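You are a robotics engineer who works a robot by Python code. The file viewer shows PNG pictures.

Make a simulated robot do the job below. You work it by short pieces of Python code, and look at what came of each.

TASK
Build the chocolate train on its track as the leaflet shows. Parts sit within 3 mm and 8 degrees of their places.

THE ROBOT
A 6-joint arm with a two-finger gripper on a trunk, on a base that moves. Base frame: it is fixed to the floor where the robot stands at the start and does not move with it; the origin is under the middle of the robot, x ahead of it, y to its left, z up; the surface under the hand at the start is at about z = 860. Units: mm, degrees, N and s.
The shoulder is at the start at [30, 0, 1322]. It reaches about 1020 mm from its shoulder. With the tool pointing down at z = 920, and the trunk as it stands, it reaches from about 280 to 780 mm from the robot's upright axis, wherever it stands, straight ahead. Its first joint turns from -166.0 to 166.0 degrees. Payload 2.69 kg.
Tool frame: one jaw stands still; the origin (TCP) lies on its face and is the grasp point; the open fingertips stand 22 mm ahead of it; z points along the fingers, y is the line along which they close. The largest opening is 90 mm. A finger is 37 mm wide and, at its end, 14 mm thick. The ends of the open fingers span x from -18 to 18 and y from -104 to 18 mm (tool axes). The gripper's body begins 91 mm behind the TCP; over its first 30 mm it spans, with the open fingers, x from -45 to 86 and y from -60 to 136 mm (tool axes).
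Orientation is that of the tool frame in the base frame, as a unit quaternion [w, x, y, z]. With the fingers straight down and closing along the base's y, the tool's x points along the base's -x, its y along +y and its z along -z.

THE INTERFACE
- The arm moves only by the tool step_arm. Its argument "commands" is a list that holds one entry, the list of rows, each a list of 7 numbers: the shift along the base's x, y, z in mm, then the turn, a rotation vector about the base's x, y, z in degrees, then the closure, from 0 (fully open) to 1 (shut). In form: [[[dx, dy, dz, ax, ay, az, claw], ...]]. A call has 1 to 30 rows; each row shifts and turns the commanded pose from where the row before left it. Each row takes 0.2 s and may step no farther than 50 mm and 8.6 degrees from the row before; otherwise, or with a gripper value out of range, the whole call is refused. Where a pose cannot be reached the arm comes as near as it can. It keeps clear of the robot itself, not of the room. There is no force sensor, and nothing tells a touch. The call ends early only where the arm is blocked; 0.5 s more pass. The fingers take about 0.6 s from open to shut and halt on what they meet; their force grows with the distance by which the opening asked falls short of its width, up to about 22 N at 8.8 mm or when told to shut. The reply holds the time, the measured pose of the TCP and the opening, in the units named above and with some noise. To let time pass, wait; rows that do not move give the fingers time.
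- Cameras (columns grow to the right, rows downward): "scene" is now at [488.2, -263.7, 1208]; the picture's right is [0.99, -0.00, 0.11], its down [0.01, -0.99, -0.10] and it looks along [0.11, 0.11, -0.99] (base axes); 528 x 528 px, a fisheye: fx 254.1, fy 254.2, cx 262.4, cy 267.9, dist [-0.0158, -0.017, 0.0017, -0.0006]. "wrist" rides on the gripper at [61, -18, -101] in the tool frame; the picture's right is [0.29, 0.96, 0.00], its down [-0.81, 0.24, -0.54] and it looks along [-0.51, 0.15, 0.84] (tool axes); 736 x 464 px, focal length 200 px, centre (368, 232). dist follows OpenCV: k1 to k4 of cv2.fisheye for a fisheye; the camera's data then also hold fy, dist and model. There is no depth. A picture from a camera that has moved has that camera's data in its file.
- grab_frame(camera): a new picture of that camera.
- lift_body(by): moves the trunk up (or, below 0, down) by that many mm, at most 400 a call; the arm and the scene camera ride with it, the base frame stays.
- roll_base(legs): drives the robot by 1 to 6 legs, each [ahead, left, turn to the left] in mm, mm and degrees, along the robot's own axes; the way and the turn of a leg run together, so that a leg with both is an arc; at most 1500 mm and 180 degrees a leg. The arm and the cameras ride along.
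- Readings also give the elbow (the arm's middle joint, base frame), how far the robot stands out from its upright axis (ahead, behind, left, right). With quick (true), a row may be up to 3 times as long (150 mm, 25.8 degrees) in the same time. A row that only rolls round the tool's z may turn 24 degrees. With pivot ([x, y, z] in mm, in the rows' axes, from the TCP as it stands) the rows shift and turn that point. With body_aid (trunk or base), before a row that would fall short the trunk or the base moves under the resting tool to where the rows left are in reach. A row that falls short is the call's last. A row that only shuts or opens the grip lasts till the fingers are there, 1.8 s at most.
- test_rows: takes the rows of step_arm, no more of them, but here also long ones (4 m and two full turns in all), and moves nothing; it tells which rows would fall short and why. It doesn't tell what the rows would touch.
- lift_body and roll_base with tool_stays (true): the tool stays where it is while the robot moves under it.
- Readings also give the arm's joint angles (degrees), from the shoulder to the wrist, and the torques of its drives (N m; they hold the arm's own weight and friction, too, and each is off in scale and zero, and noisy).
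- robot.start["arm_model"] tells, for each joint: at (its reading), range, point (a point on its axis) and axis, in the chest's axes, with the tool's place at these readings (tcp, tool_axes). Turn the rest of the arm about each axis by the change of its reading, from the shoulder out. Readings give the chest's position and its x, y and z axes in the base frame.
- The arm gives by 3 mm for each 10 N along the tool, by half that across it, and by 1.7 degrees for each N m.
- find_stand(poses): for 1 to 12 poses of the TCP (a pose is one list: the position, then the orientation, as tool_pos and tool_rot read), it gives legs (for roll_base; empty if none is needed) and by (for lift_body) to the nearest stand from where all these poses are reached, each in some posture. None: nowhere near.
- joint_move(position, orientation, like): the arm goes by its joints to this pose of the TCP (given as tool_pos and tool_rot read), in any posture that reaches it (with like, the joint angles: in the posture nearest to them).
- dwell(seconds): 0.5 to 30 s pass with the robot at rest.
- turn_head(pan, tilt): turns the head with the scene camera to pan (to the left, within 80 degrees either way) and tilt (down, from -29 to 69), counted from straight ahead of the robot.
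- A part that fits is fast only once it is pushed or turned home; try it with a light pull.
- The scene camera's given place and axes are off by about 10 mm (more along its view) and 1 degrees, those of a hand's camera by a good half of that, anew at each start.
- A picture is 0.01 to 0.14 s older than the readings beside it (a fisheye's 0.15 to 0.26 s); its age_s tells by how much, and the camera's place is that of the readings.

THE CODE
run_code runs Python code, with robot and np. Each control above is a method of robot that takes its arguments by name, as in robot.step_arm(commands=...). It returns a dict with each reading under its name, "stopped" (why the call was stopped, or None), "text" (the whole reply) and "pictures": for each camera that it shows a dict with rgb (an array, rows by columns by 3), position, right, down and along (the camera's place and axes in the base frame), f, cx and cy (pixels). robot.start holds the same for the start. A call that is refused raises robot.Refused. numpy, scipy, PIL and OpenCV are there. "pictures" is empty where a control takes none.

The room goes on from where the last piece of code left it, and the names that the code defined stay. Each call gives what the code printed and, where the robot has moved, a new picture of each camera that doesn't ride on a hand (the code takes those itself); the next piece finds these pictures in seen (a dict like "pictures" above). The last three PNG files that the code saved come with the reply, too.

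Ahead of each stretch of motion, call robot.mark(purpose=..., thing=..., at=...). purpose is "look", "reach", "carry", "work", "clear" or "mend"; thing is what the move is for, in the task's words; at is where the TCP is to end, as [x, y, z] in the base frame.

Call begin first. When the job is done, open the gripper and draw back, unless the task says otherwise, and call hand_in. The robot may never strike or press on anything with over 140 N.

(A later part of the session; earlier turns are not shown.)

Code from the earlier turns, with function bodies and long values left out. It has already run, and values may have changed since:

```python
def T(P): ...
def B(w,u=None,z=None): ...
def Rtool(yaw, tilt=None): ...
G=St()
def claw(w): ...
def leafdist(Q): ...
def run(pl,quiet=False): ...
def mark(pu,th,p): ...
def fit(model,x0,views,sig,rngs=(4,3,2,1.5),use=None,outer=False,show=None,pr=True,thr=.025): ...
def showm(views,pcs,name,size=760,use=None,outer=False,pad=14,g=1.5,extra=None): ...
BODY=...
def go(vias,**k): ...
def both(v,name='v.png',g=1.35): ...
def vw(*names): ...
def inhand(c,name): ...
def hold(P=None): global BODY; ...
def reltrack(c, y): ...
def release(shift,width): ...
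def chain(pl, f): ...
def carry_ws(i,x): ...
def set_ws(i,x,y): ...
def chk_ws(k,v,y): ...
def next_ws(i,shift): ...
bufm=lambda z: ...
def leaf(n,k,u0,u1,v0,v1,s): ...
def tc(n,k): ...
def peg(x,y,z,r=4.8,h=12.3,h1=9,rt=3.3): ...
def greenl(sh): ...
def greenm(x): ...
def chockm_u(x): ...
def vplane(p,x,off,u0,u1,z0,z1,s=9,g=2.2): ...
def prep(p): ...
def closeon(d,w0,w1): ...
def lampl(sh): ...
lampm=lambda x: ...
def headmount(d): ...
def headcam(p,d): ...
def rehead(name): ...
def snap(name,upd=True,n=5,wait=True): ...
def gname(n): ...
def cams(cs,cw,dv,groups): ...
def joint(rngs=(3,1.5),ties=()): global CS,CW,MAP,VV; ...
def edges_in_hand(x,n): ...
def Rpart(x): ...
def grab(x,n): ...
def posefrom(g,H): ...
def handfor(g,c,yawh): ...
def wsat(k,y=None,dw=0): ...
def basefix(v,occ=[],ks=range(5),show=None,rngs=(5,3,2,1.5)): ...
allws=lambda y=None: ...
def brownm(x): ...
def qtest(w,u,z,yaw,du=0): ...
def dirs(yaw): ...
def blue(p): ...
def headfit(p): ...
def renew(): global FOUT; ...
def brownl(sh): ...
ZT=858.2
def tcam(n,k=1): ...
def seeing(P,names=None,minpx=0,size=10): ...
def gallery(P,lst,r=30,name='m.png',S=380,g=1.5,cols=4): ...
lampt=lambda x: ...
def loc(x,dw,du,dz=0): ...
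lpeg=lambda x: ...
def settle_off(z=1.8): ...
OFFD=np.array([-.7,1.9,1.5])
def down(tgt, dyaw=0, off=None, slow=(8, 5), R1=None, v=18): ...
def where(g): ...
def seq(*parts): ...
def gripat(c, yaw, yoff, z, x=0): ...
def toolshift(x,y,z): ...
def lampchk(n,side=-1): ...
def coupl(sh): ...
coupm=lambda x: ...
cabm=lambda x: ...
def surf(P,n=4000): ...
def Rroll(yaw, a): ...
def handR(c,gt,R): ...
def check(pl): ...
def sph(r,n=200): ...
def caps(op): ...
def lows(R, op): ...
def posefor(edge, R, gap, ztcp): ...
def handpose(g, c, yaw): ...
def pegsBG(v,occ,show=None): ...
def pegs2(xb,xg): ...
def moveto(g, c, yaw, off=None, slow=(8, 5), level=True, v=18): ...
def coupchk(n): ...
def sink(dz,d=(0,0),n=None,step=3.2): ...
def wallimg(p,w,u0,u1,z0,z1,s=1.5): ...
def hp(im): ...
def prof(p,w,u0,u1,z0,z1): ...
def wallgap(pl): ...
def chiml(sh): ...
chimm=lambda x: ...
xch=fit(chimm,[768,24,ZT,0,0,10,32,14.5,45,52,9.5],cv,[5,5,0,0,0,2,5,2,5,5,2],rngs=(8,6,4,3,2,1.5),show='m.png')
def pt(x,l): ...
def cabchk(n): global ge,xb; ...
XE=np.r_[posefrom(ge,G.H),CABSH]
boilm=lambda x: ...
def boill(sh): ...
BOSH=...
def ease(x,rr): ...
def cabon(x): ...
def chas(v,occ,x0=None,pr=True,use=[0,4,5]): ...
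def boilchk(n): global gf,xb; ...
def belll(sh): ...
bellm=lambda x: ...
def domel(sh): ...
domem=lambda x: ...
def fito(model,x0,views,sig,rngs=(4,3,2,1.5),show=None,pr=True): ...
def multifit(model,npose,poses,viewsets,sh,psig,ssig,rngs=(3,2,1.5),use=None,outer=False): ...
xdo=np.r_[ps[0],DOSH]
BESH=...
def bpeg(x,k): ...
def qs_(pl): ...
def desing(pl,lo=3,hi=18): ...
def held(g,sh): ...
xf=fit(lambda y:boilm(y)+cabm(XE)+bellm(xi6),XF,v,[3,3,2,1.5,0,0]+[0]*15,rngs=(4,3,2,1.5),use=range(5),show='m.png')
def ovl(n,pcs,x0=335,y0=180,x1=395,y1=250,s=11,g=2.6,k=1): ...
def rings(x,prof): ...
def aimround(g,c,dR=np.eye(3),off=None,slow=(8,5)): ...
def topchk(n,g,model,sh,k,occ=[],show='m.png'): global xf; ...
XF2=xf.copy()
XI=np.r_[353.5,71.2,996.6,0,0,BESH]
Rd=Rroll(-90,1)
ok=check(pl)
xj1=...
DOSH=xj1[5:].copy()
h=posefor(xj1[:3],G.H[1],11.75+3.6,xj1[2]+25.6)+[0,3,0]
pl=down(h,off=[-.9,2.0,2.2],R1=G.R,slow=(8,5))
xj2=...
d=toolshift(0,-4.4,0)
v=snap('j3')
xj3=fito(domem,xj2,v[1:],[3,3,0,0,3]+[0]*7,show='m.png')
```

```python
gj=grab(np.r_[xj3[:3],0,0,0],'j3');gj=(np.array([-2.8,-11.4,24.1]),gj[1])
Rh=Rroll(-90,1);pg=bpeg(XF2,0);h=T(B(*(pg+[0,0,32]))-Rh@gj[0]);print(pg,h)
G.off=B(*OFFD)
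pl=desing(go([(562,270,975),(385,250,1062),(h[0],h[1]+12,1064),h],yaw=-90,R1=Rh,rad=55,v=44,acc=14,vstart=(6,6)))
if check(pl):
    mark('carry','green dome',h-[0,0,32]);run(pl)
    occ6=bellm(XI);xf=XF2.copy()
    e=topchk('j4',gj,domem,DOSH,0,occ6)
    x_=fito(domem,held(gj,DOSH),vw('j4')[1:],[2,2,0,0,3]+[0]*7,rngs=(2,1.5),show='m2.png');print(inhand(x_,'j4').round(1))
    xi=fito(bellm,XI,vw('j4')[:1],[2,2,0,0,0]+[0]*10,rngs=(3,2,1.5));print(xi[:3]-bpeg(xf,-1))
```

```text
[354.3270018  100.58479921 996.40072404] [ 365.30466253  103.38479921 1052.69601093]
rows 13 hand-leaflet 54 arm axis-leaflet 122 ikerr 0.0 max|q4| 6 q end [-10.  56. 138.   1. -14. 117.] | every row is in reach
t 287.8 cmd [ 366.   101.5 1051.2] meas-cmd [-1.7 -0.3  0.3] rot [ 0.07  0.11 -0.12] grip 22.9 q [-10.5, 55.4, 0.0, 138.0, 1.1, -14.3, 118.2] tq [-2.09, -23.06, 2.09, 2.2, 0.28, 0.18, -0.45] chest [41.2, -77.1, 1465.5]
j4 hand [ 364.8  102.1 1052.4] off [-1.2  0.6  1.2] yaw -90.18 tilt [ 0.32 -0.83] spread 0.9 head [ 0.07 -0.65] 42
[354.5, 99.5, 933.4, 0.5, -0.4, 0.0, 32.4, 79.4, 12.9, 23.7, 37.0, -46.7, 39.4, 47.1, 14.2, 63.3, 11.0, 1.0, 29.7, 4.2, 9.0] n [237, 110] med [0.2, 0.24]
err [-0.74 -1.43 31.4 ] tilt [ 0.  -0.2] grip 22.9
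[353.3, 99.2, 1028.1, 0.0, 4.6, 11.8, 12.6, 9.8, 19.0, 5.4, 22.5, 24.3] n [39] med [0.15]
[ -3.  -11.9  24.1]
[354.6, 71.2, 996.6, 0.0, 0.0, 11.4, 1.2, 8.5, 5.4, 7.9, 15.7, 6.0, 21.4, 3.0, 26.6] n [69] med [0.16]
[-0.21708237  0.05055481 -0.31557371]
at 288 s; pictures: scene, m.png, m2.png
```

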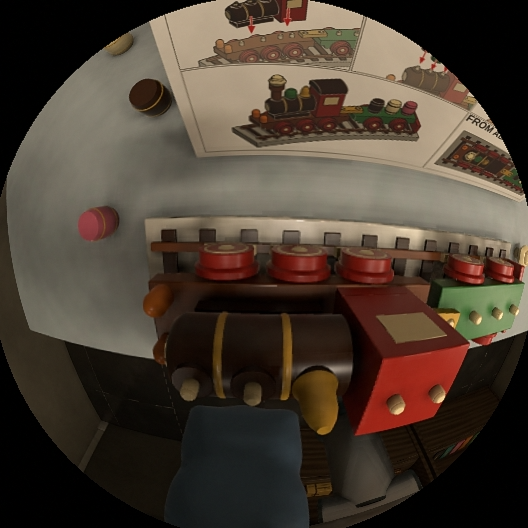

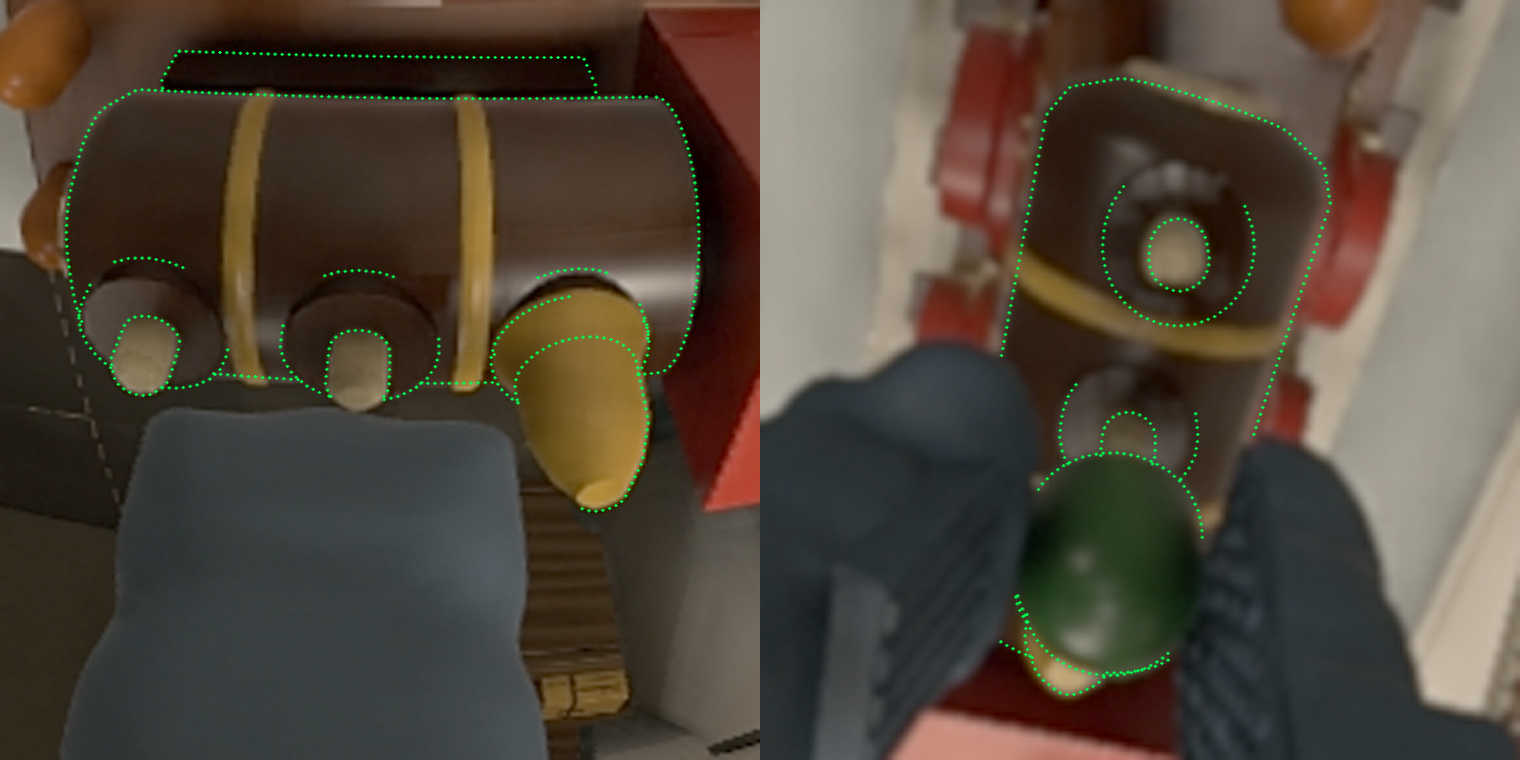

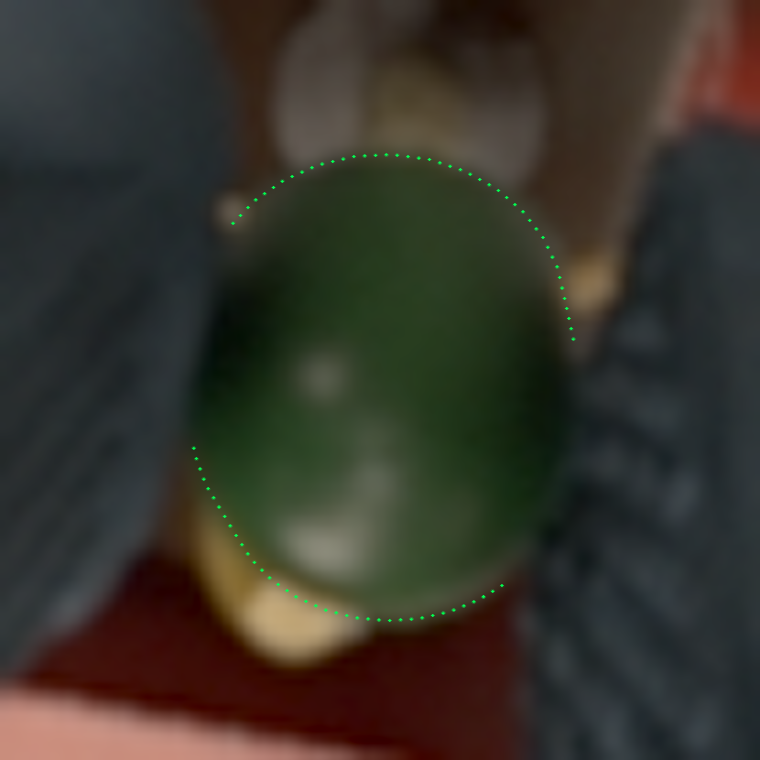

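```python
XI[:3]=[354.5,71.2,996.7];occ6=bellm(XI)
gj=(np.array([-2.9,-11.55,24.1]),gj[1])
pl=aimround(gj,bpeg(xf,0)+[0,-.2,12.2],off=[-.9,1.4,1.4])
run(pl);e=topchk('j5',gj,domem,DOSH,0,occ6)
if np.hypot(*e[:2])<1.6 and e[2]>9.5:
    sink(e[2]-5.5,-(e[:2]+[0,.2])*.7);e=topchk('j6',gj,domem,DOSH,0,occ6)
    x_=fito(domem,held(gj,DOSH),vw('j6')[1:],[2,2,0,0,0]+[0]*7,rngs=(2,1.5),show='m2.png');print(inhand(x_,'j6').round(1))
```

```text
t 289.3 cmd [ 366.6  102.  1031.8] meas-cmd [-1.7  1.7 -1.5] rot [ 0.07  0.11 -0.12] grip 22.9 q [-10.7, 58.7, 0.0, 136.0, 1.2, -15.7, 118.4] tq [-1.2, -23.35, 2.25, 3.03, 0.15, 0.09, -0.4] chest [41.2, -76.9, 1465.5]
j5 hand [ 365.5  103.6 1031.9] off [-1.1  1.6  0.1] yaw -90.22 tilt [ 0.34 -0.82] spread 0.8 head [ 0.07 -0.64] 45
[354.4, 99.7, 932.7, 0.4, -0.4, 0.0, 32.4, 79.4, 12.9, 23.7, 37.0, -46.7, 39.4, 47.1, 14.2, 63.3, 11.0, 1.0, 29.7, 4.2, 9.0] n [196, 104] med [0.2, 0.31]
err [-0.12 -0.21 11.68] tilt [ 0.  -0.2] grip 22.9
t 290.5 cmd [ 366.7  102.  1025.6] meas-cmd [-0.7  0.5  0.3] rot [ 0.07  0.11 -0.12] grip 22.9 q [-10.6, 59.7, 0.0, 135.4, 1.1, -16.1, 118.4] tq [-1.54, -24.24, 2.36, 3.38, 0.18, 0.03, -0.38] chest [41.2, -77.1, 1465.5]
j6 hand [ 365.9  103.  1026.5] off [-0.8  0.9  0.8] yaw -90.23 tilt [ 0.39 -0.85] spread 1.0 head [ 0.07 -0.65] 45
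[354.6, 99.4, 933.1, 0.4, -0.4, 0.0, 32.4, 79.4, 12.9, 23.7, 37.0, -46.7, 39.4, 47.1, 14.2, 63.3, 11.0, 1.0, 29.7, 4.2, 9.0] n [213, 102] med [0.19, 0.28]
err [ 0.08 -0.56  5.76] tilt [ 0.1 -0.2] grip 22.9
[353.9, 100.3, 1002.2, 0.1, -0.2, 11.8, 12.6, 9.8, 19.0, 5.4, 22.5, 24.3] n [26] med [0.24]
[ -2.8 -12.3  24.1]
at 291 s; pictures: scene, m.png, m2.png
```

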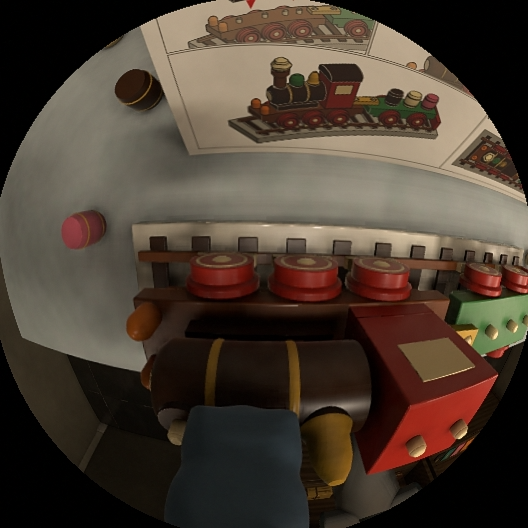

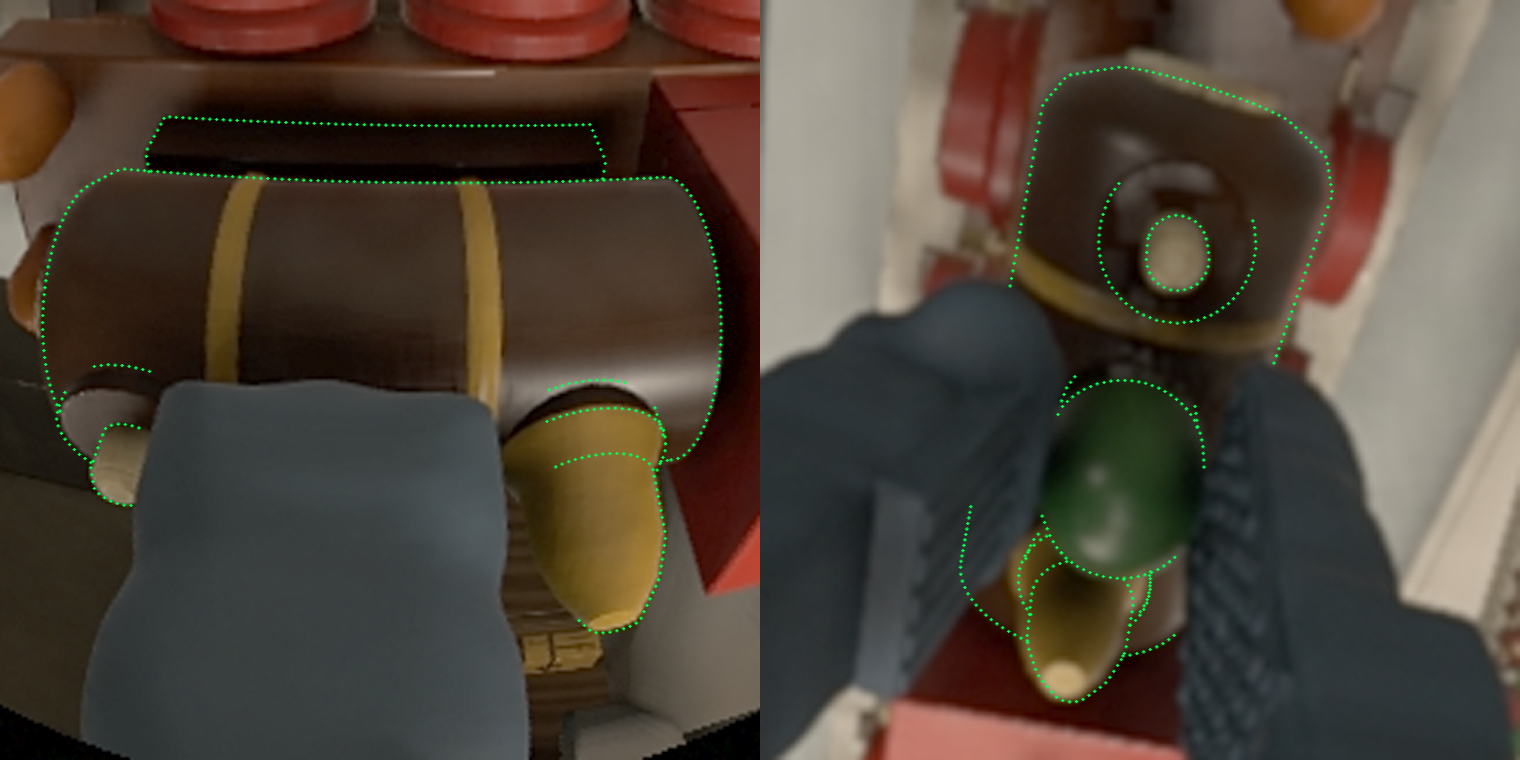

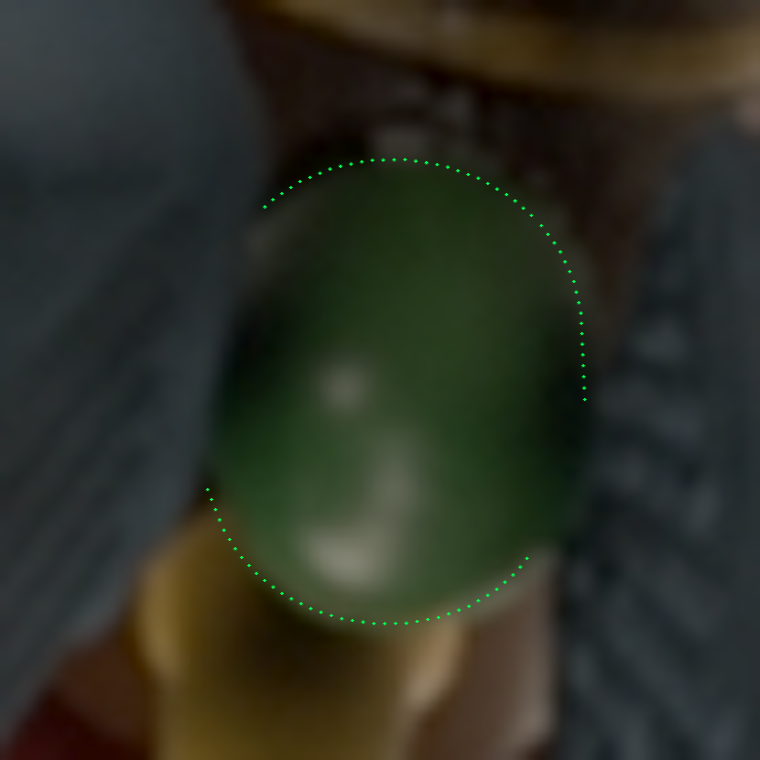

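```python
sink(5.6,(0,.3));e=topchk('j7',gj,domem,DOSH,0,occ6)
xch=fit(chimm,np.r_[xch[:5],9.6,23.5,14,32,42,9.5],[vw('e1')[0],vw('e2')[0],vw('e4')[0],vw('e1')[1],vw('a2')[1]],[3,3,0,0,0,.5,1,.5,1,2,.5],rngs=(4,3,2,1.5),show='m2.png')
YH=0
h=gripat(xch,YH,14+4,ZT+37+11.2);print(h,qtest(*h,YH))
G.off=B(*OFFD)
a,b=seq(lambda:[(G.P,G.R,claw(24)),(G.P+B(1.5,0,.5),G.R,claw(29))],
        lambda:go([(367,103,1085),(530,75,1192),(h[0]-4,h[1],1192),(h[0],h[1],968)],yaw=YH,yspan=(.08,.55),rspan=(.05,.2),width=40,rad=65,cspan=(.15,.6),vstart=(22,11),v=45,acc=16))
b=desing(b);ok=check(a+b);print(ok,wallgap(b),[round(leafdist(BODY@R.T+p).min()) for p,R,c in b],[T(p).round().tolist() for p,R,c in b[:5]])
```

```text
t 291.7 cmd [ 366.7  102.3 1020. ] meas-cmd [-0.6  1.5 -1. ] rot [ 0.07  0.11 -0.12] grip 22.9 q [-10.9, 60.8, 0.0, 134.8, 1.2, -16.5, 118.5] tq [-2.09, -24.33, 2.59, 2.81, 0.2, -0.14, -0.41] chest [41.2, -77.1, 1465.5]
j7 hand [ 365.7  104.1 1020.1] off [-1.   1.7  0.1] yaw -90.15 tilt [ 0.36 -0.82] spread 0.7 head [ 0.08 -0.69] 50
[355.1, 99.6, 933.1, 0.4, -0.4, 0.0, 32.4, 79.4, 12.9, 23.7, 37.0, -46.7, 39.4, 47.1, 14.2, 63.3, 11.0, 1.0, 29.7, 4.2, 9.0] n [219, 100] med [0.19, 0.24]
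err [-0.6   0.32 -0.53] tilt [ 0.1 -0.2] grip 22.9
[770.8, 24.6, 858.2, 0.0, 0.0, 9.1, 22.3, 14.1, 35.6, 44.6, 9.8] n [163, 261, 190, 67, 137] med [0.31, 0.21, 0.1, 0.67, 0.39]
[770.76080375  42.57656964 906.4       ] (array([11., 96., 40.,  0., 44.,  8.]), np.float64(0.0), 119)
rows 27 hand-leaflet 43 arm axis-leaflet 163 ikerr 0.1 max|q4| 8 q end [11. 86. 51.  0. 42.  7.] | every row is in reach
True 16 [83, 88, 94, 96, 89, 79, 75, 80, 91, 95, 80, 64, 51, 43, 43, 43, 53, 82, 113, 115, 81, 61, 61, 62, 63] [[368.0, 102.0, 1029.0], [369.0, 102.0, 1040.0], [372.0, 101.0, 1057.0], [383.0, 99.0, 1081.0], [399.0, 96.0, 1100.0]]
at 292 s; pictures: scene, m.png
```

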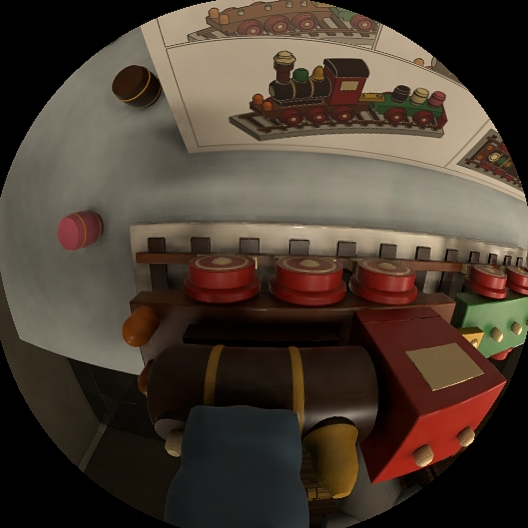

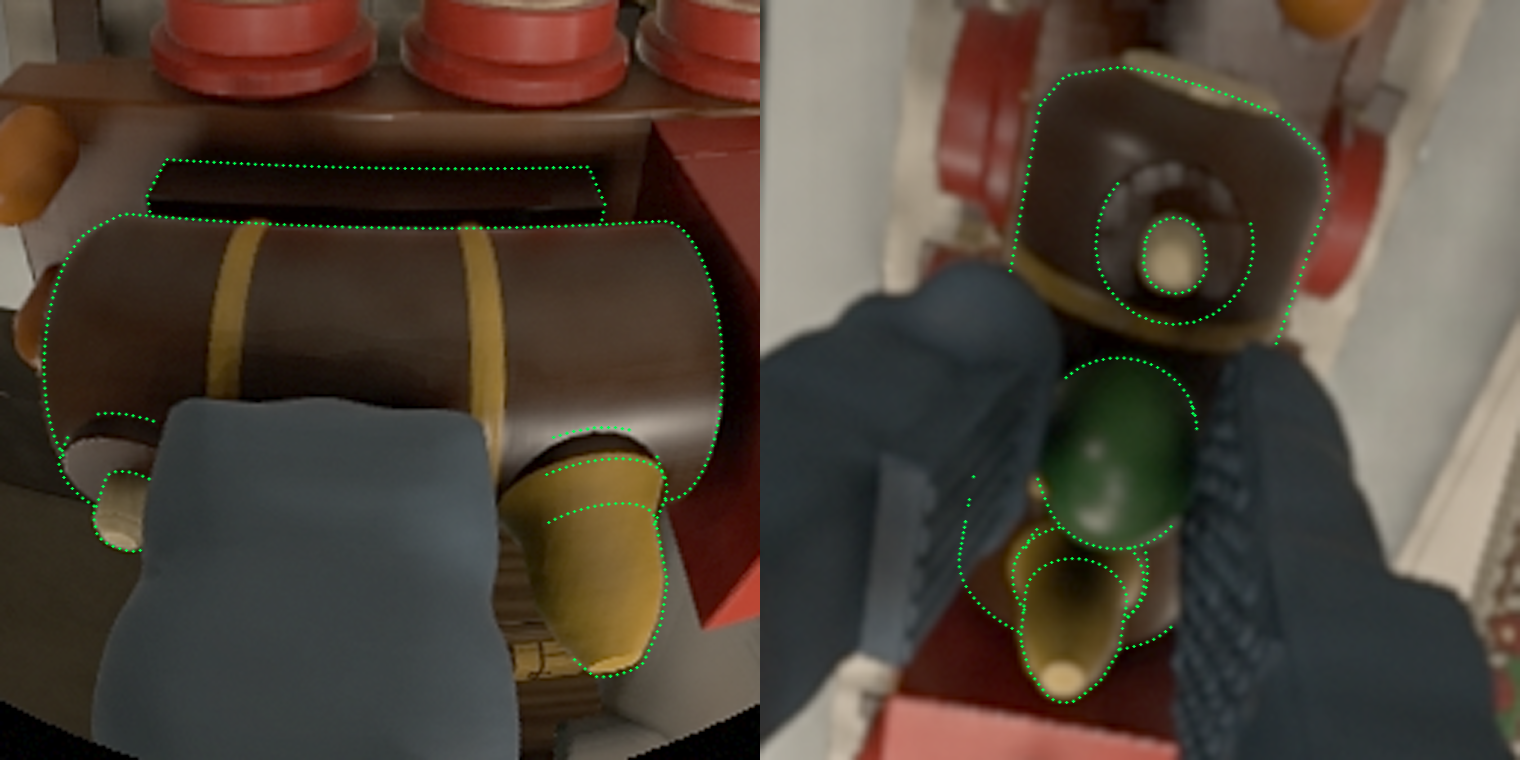

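```python
XJ=np.r_[354.4,100.6,996.5,0,0,DOSH]
mark('clear','green dome',(367,103,1060));run(a,quiet=True)
mark('reach','chimney',h);run(b);v=snap('m1')
xm1=fit(chimm,xch,v,[3,3,1.5,0,0,.5,2,.5,2,2,.5],rngs=(4,3,2,1.5),show='m.png');both(v)
```

```text
t 299.2 cmd [771.5  40.7 966.5] meas-cmd [-0.3 -0.9  0.8] rot [-0.4   0.28 -0.11] grip 38.6 q [10.9, 84.8, 0.0, 53.8, -0.6, 41.4, 8.5] tq [-1.88, -36.38, 2.26, -6.32, 0.24, 0.09, -0.4] chest [43.9, -77.9, 1466.7]
m1 hand [771.8  40.3 968.2] off [ 0.4 -0.3  1.7] yaw -0.23 tilt [-0.47  0.12] spread 0.9 head [-0.08 -0.  ] 50
[770.6, 23.7, 858.2, 0.0, 0.0, 9.9, 22.0, 14.4, 32.7, 41.7, 9.9] n [155, 101] med [0.14, 0.12]
at 300 s; pictures: scene, m.png, v.png
```

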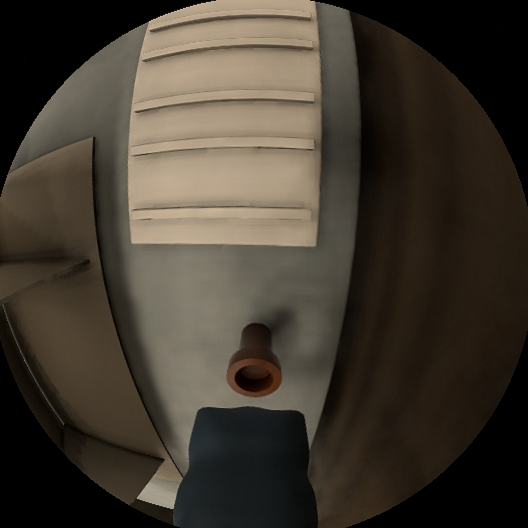

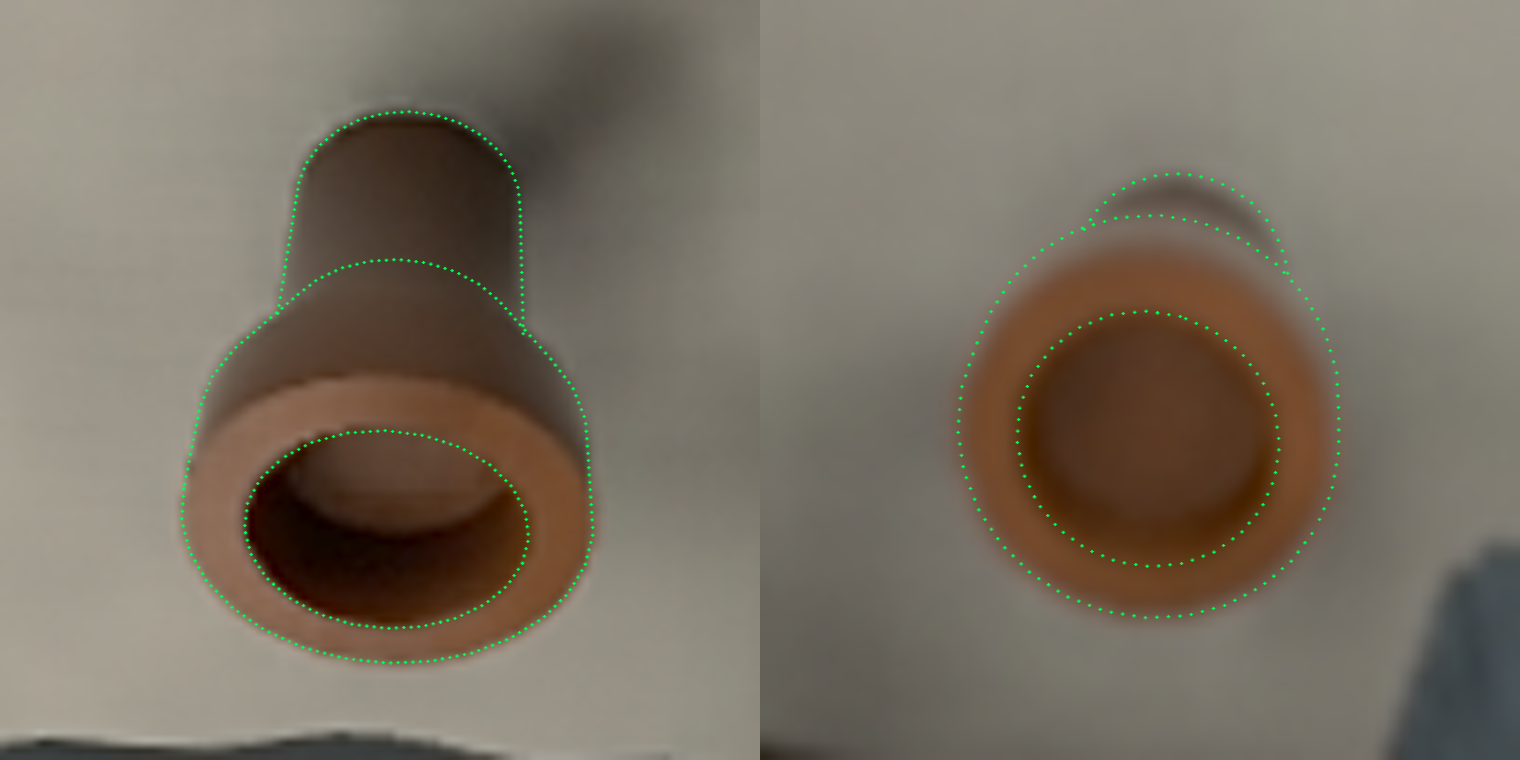

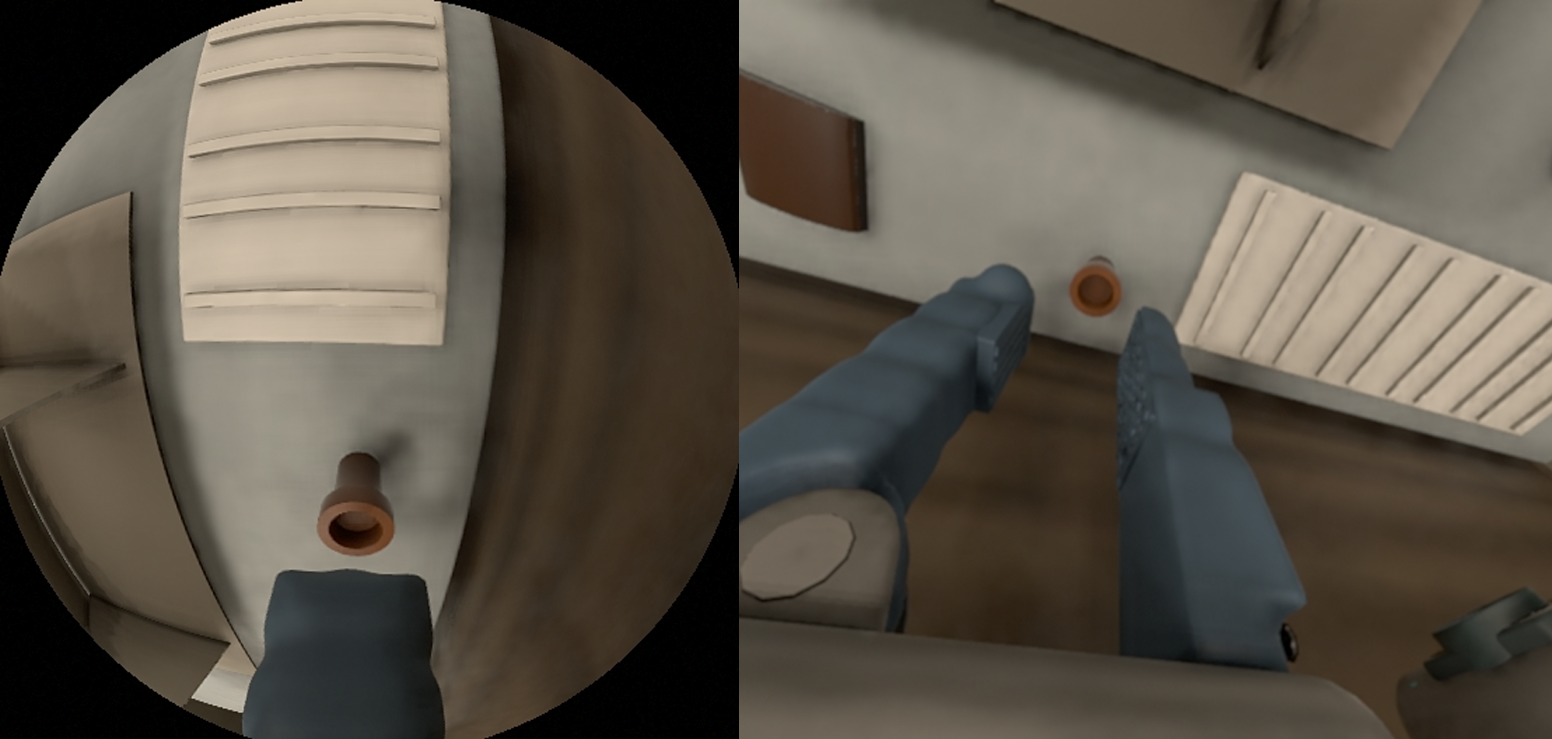

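```python
CHSH=xm1[5:].copy()
h=posefor(xm1[:3],G.H[1],14.4+3.8,xm1[2]+47.2)
pl=down(h,off=[-.6,1.2,1.7],R1=G.R,slow=(8,5),v=20)
if check(pl):
    run(pl);v=snap('m2')
    xm2=fit(chimm,xm1,v,[3,3,1,0,0]+[0]*6,rngs=(4,3,2,1.5),show='m.png');print(inhand(xm2,'m2').round(1),inhand(xm2[:3]+[0,0,37],'m2').round(1))
```

```text
rows 7 hand-leaflet 63 arm axis-leaflet 119 ikerr 0.0 max|q4| 0 q end [11. 96. 40.  0. 44.  7.] | every row is in reach
t 301.6 cmd [771.4  41.1 903.7] meas-cmd [-0.   0.9  0.1] rot [-0.4   0.28 -0.11] grip 38.6 q [10.7, 94.8, 0.0, 42.3, -0.6, 42.9, 8.6] tq [-1.52, -36.19, 2.65, -6.83, 0.27, 0.09, -0.42] chest [43.9, -78.0, 1466.7]
m2 hand [771.2  42.5 905. ] off [-0.2  1.4  1.3] yaw -0.28 tilt [-0.42  0.1 ] spread 0.7 head [-0.  0.] 41
[770.8, 24.1, 859.0, 0.0, 0.0, 9.9, 22.0, 14.4, 32.7, 41.7, 9.9] n [16, 106] med [0.1, 0.15]
[  0.2 -18.1  46.1] [  0.3 -18.3   9.1]
at 302 s; pictures: scene, m.png
```

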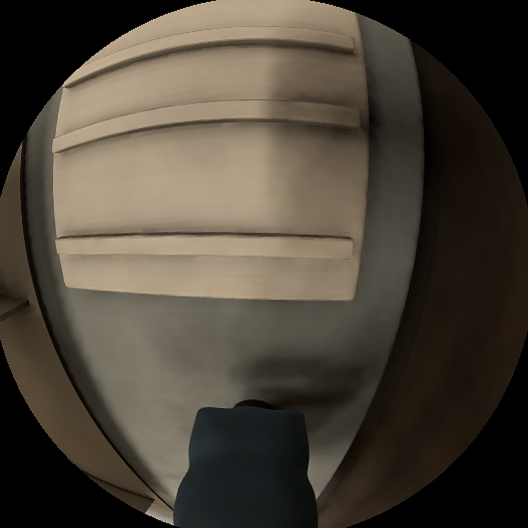

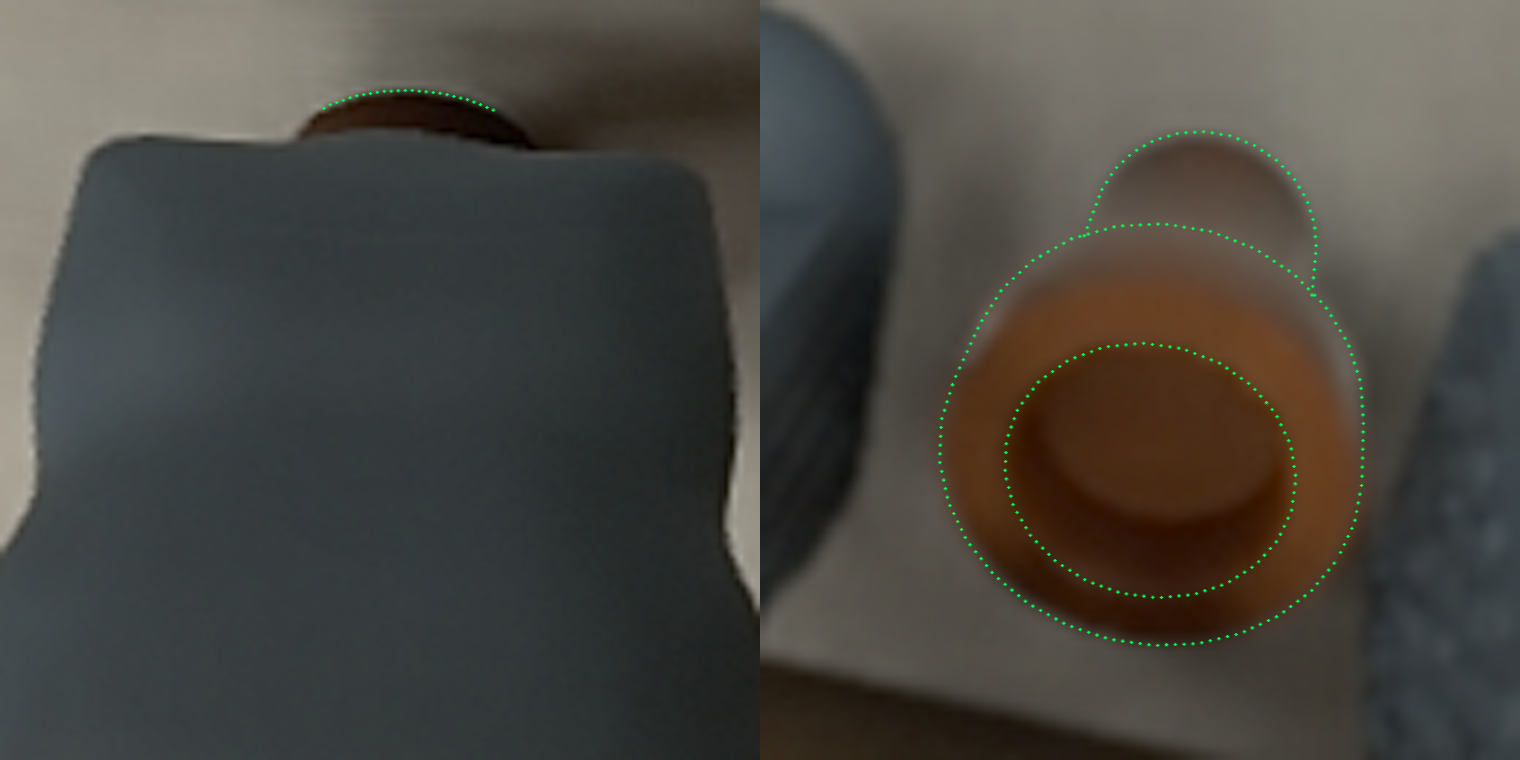

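```python
d=toolshift(0,-3.8,0);d[2]=0.2
closeon(d,35,23)
v=snap('m3')
xm3=fit(chimm,xm2,v,[3,3,1,3,3]+[0]*6,rngs=(4,3,2,1.5),show='m.png');print(inhand(xm3,'m3').round(1),inhand(pt(np.r_[xm3[:3],0,xm3[3:5]],[0,0,37]),'m3').round(1))
```

```text
t 303.2 cmd [771.4  37.3 903.9] meas-cmd [-1.8  0.4  0.6] rot [-0.41  0.4  -0.23] grip 28.0 q [11.1, 94.7, 0.0, 42.5, -0.4, 43.0, 8.2] tq [-1.28, -35.52, 2.37, -6.99, 0.3, 0.28, -0.47] chest [43.9, -77.9, 1466.7]
m3 hand [770.6  38.1 905.6] off [-0.7  0.8  1.6] yaw -0.26 tilt [-0.39  0.31] spread 1.2 head [0. 0.] 39
[770.6, 24.1, 859.2, -0.1, -0.6, 9.9, 22.0, 14.4, 32.7, 41.7, 9.9] n [25, 92] med [0.07, 0.13]
[ -0.3 -13.7  46.5] [  0.3 -13.9   9.5]
at 304 s; pictures: scene, m.png
```

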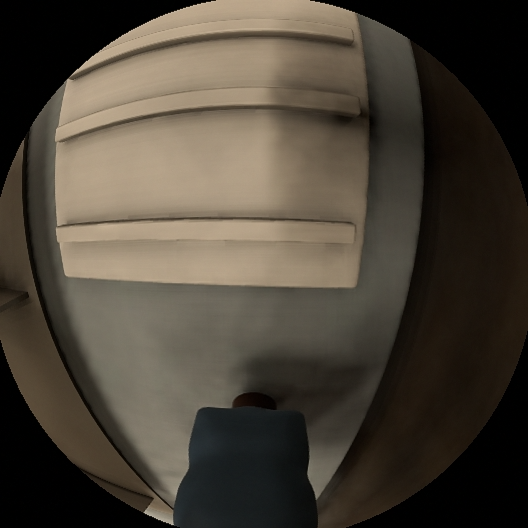

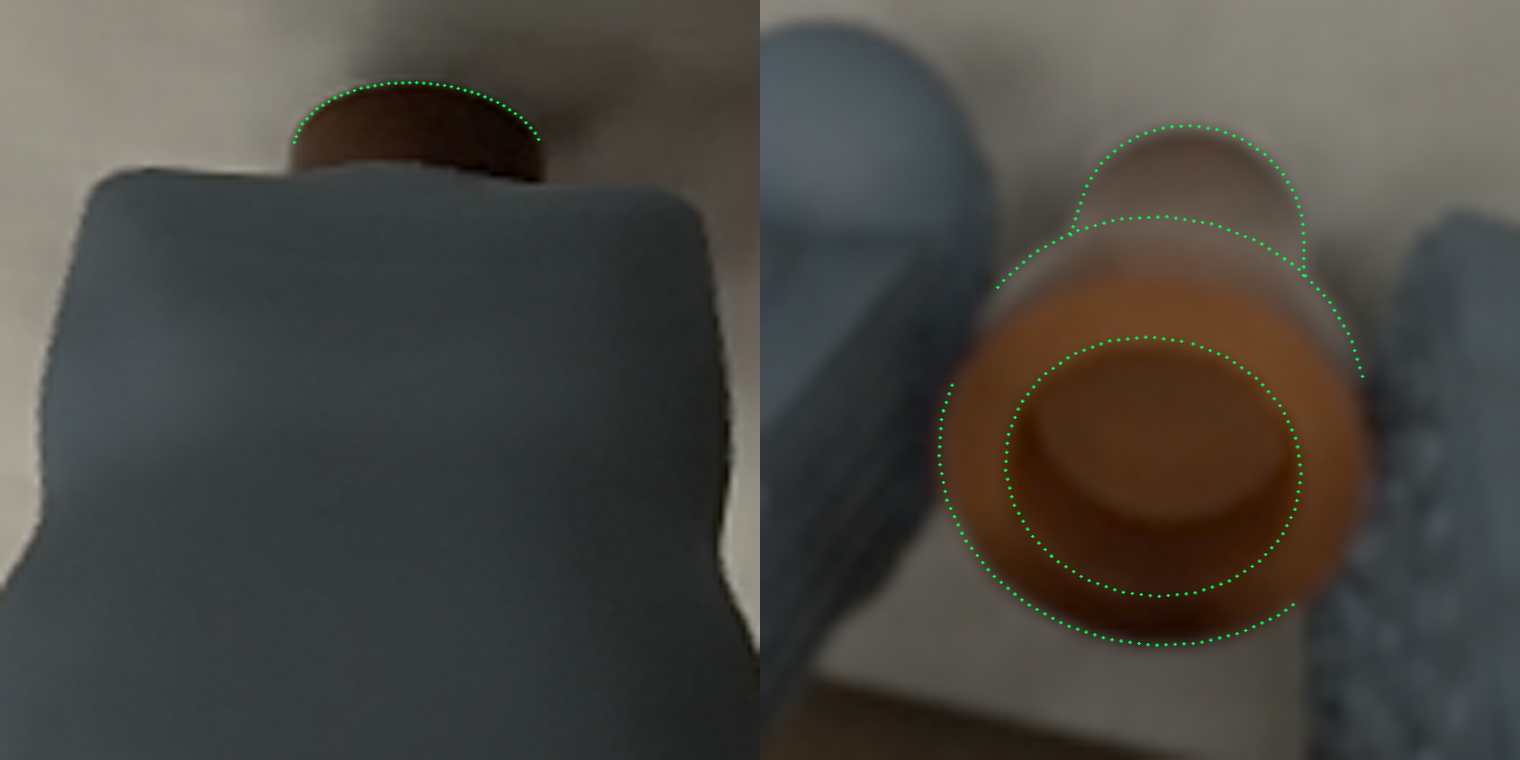

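```python
gm=grab(np.r_[xm3[:3],0,0,0],'m3');gm=(np.array([-.1,-13.7,46.7]),gm[1]);P,R=G.H
hold((np.vstack([surf(Q,100) for Q in chimm(xm3)[:2]])-P)@R)
xf=np.r_[354.6,99.5,933.1,.3,-.4,0,BOSH];pg=bpeg(xf,1);h=T(B(*(pg+[0,0,27]))-Rtool(-90)@gm[0]);print(pg,h)
G.off=B(*OFFD)
pl=desing(go([(766,38,1000),(760,42,1208),(520,105,1208),(h[0]+4,h[1],1110),h],yaw=-90,yspan=(.42,.82),rad=65,v=46,acc=16,vstart=(6,6)))
ok=check(pl);print(wallgap(pl),[round(leafdist(BODY@R.T+p).min()) for p,R,c in pl])
def chimchk(n):
    global gm
    v=snap(n);x=fit(lambda y:chimm(y)+occ6,held(gm,CHSH),v,[2,2,.3,2,2]+[0]*6,rngs=(3,2,1.5),use=range(3));print('in hand',inhand(x,n).round(1))
    global xf
    xf=fit(lambda y:boilm(y)+cabm(XE)+chimm(x)+occ6,xf,v,[2,2,2,1,0,0]+[0]*15,rngs=(3,2,1.5),use=range(5))
    showm(v,boilm(xf)+chimm(x)+occ6,'m.png');e=x[:3]-bpeg(xf,1);print('err',e.round(2),(held(gm,CHSH)[:3]-bpeg(xf,1)).round(2),'grip',G.r['grip_width']);return e,x
occ6=bellm(XI)+domem(XJ)
if ok and wallgap(pl)>8:
    mark('carry','chimney',h-[0,0,27]);run(pl);e,xm=chimchk('m4')
```

```text
[354.43943897 130.60584285 996.19276998] [ 368.13943897  130.70584285 1069.89276998]
rows 27 hand-leaflet 35 arm axis-leaflet 123 ikerr 0.0 max|q4| 3 q end [-14.  53. 136.  -1.  -9. 124.] | every row is in reach
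16 [87, 80, 65, 58, 56, 72, 107, 118, 106, 88, 68, 49, 36, 35, 38, 52, 68, 80, 94, 110, 113, 104, 98, 100, 107, 104, 101]
t 310.6 cmd [ 368.8  128.8 1068.4] meas-cmd [-0.5  1.3  1.5] rot [ 0.13  0.19 -0.22] grip 28.0 q [-14.1, 51.9, 0.0, 136.0, -1.9, -7.9, 125.0] tq [-1.76, -22.59, 2.31, 1.74, 0.35, 0.07, -0.49] chest [40.5, -77.4, 1466.2]
m4 hand [ 368.7  131.  1070.4] off [-0.2  2.2  2. ] yaw -90.28 tilt [0.33 0.29] spread 1.1 head [ 0.06 -0.65] 44
[355.0, 131.0, 1023.9, -0.8, -0.5, 9.9, 22.0, 14.4, 32.7, 41.7, 9.9] n [26, 103] med [0.04, 0.25]
in hand [ -0.4 -13.5  46.5]
[355.3, 100.1, 933.8, 0.4, -0.4, 0.0, 32.4, 79.4, 12.9, 23.7, 37.0, -46.7, 39.4, 47.1, 14.2, 63.3, 11.0, 1.0, 29.7, 4.2, 9.0] n [194, 91] med [0.2, 0.39]
err [-0.09 -0.24 26.98] [-0.34  0.04 26.81] grip 28.0
at 311 s; pictures: scene, m.png
```

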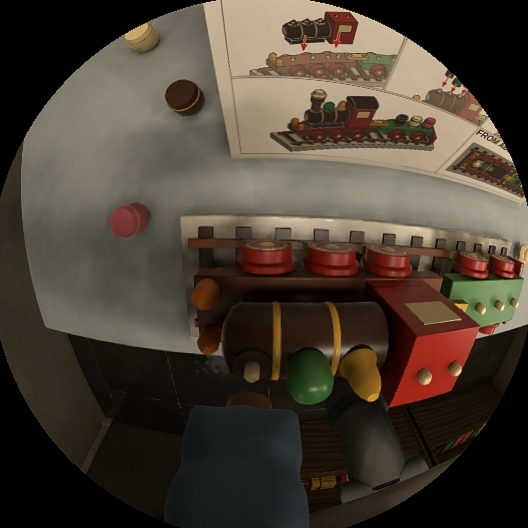

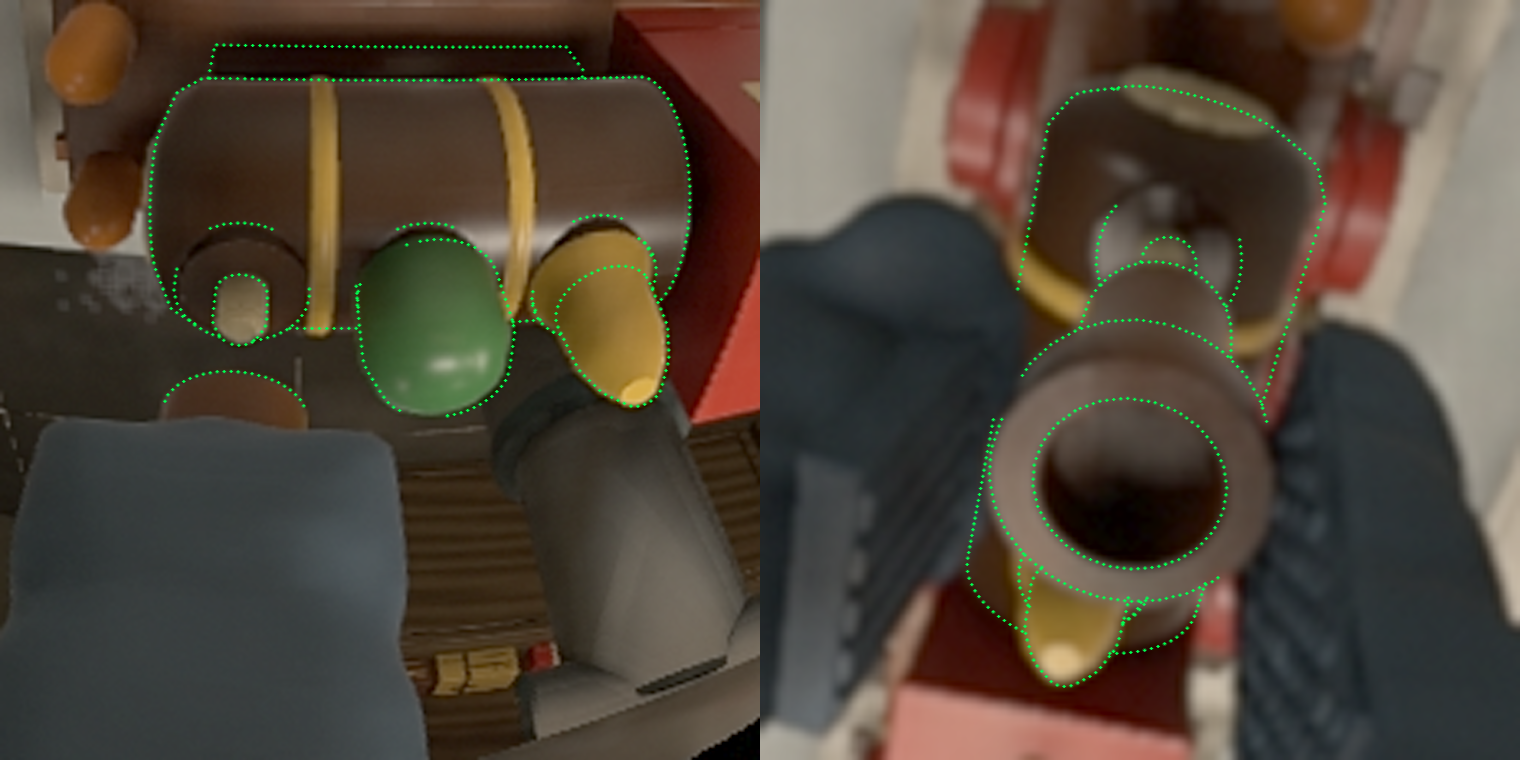

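```python
gm=(np.array([-.3,-13.6,46.6]),gm[1])
pl=aimround(gm,bpeg(xf,1)+[0,-.3,12.0],off=[-.5,1.9,1.3])
run(pl);e,xm=chimchk('m5')
if np.hypot(*e[:2])<1.6 and e[2]>9.3:
    sink(e[2]-5.5,-(e[:2]+[0,.3])*.6);e,xm=chimchk('m6')
    if abs(inhand(xm,'m6')[2]-46.6)<.8 and e[2]<7.3 and np.hypot(*e[:2])<1.6:
        sink(e[2]-.1,-(e[:2]+[0,.3])*.6);e,xm=chimchk('m7')
```

```text
t 312.1 cmd [ 369.4  129.  1054.2] meas-cmd [0.6 1.2 1.1] rot [ 0.13  0.19 -0.22] grip 28.0 q [-14.1, 54.4, 0.0, 134.9, -1.5, -9.4, 124.5] tq [-2.28, -23.67, 2.36, 2.02, 0.38, 0.02, -0.45] chest [40.6, -77.4, 1466.2]
m5 hand [ 369.4  130.8 1055.9] off [0.  1.8 1.8] yaw -90.29 tilt [0.39 0.29] spread 0.8 head [ 0.06 -0.65] 43
[355.5, 131.2, 1009.3, 0.4, -0.2, 9.9, 22.0, 14.4, 32.7, 41.7, 9.9] n [24, 109] med [0.07, 0.28]
in hand [ -0.  -13.7  46.7]
[356.0, 100.5, 934.5, 0.5, -0.4, 0.0, 32.4, 79.4, 12.9, 23.7, 37.0, -46.7, 39.4, 47.1, 14.2, 63.3, 11.0, 1.0, 29.7, 4.2, 9.0] n [193, 82] med [0.17, 0.47]
err [-0.19 -0.41 11.73] [-0.13 -0.69 11.81] grip 28.0
t 313.3 cmd [ 369.5  129.  1047.9] meas-cmd [-1.7  0.5  2.1] rot [ 0.13  0.19 -0.22] grip 28.0 q [-14.1, 55.3, 0.0, 134.6, -1.4, -9.9, 124.4] tq [-1.75, -23.74, 2.37, 2.39, 0.32, 0.08, -0.46] chest [40.7, -77.3, 1466.2]
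m6 hand [ 368.3  130.2 1050.8] off [-1.2  1.2  2.9] yaw -90.28 tilt [0.34 0.3 ] spread 1.0 head [ 0.06 -0.65] 43
[354.5, 130.5, 1004.1, -0.1, -0.2, 9.9, 22.0, 14.4, 32.7, 41.7, 9.9] n [26, 106] med [0.09, 0.28]
in hand [ -0.1 -13.6  46.7]
[355.9, 100.7, 935.6, 0.5, -0.4, 0.0, 32.4, 79.4, 12.9, 23.7, 37.0, -46.7, 39.4, 47.1, 14.2, 63.3, 11.0, 1.0, 29.7, 4.2, 9.0] n [173, 89] med [0.12, 0.59]
err [-1.09 -1.33  5.45] [-1.09 -1.52  5.59] grip 28.0
at 314 s; pictures: scene, m.png
```

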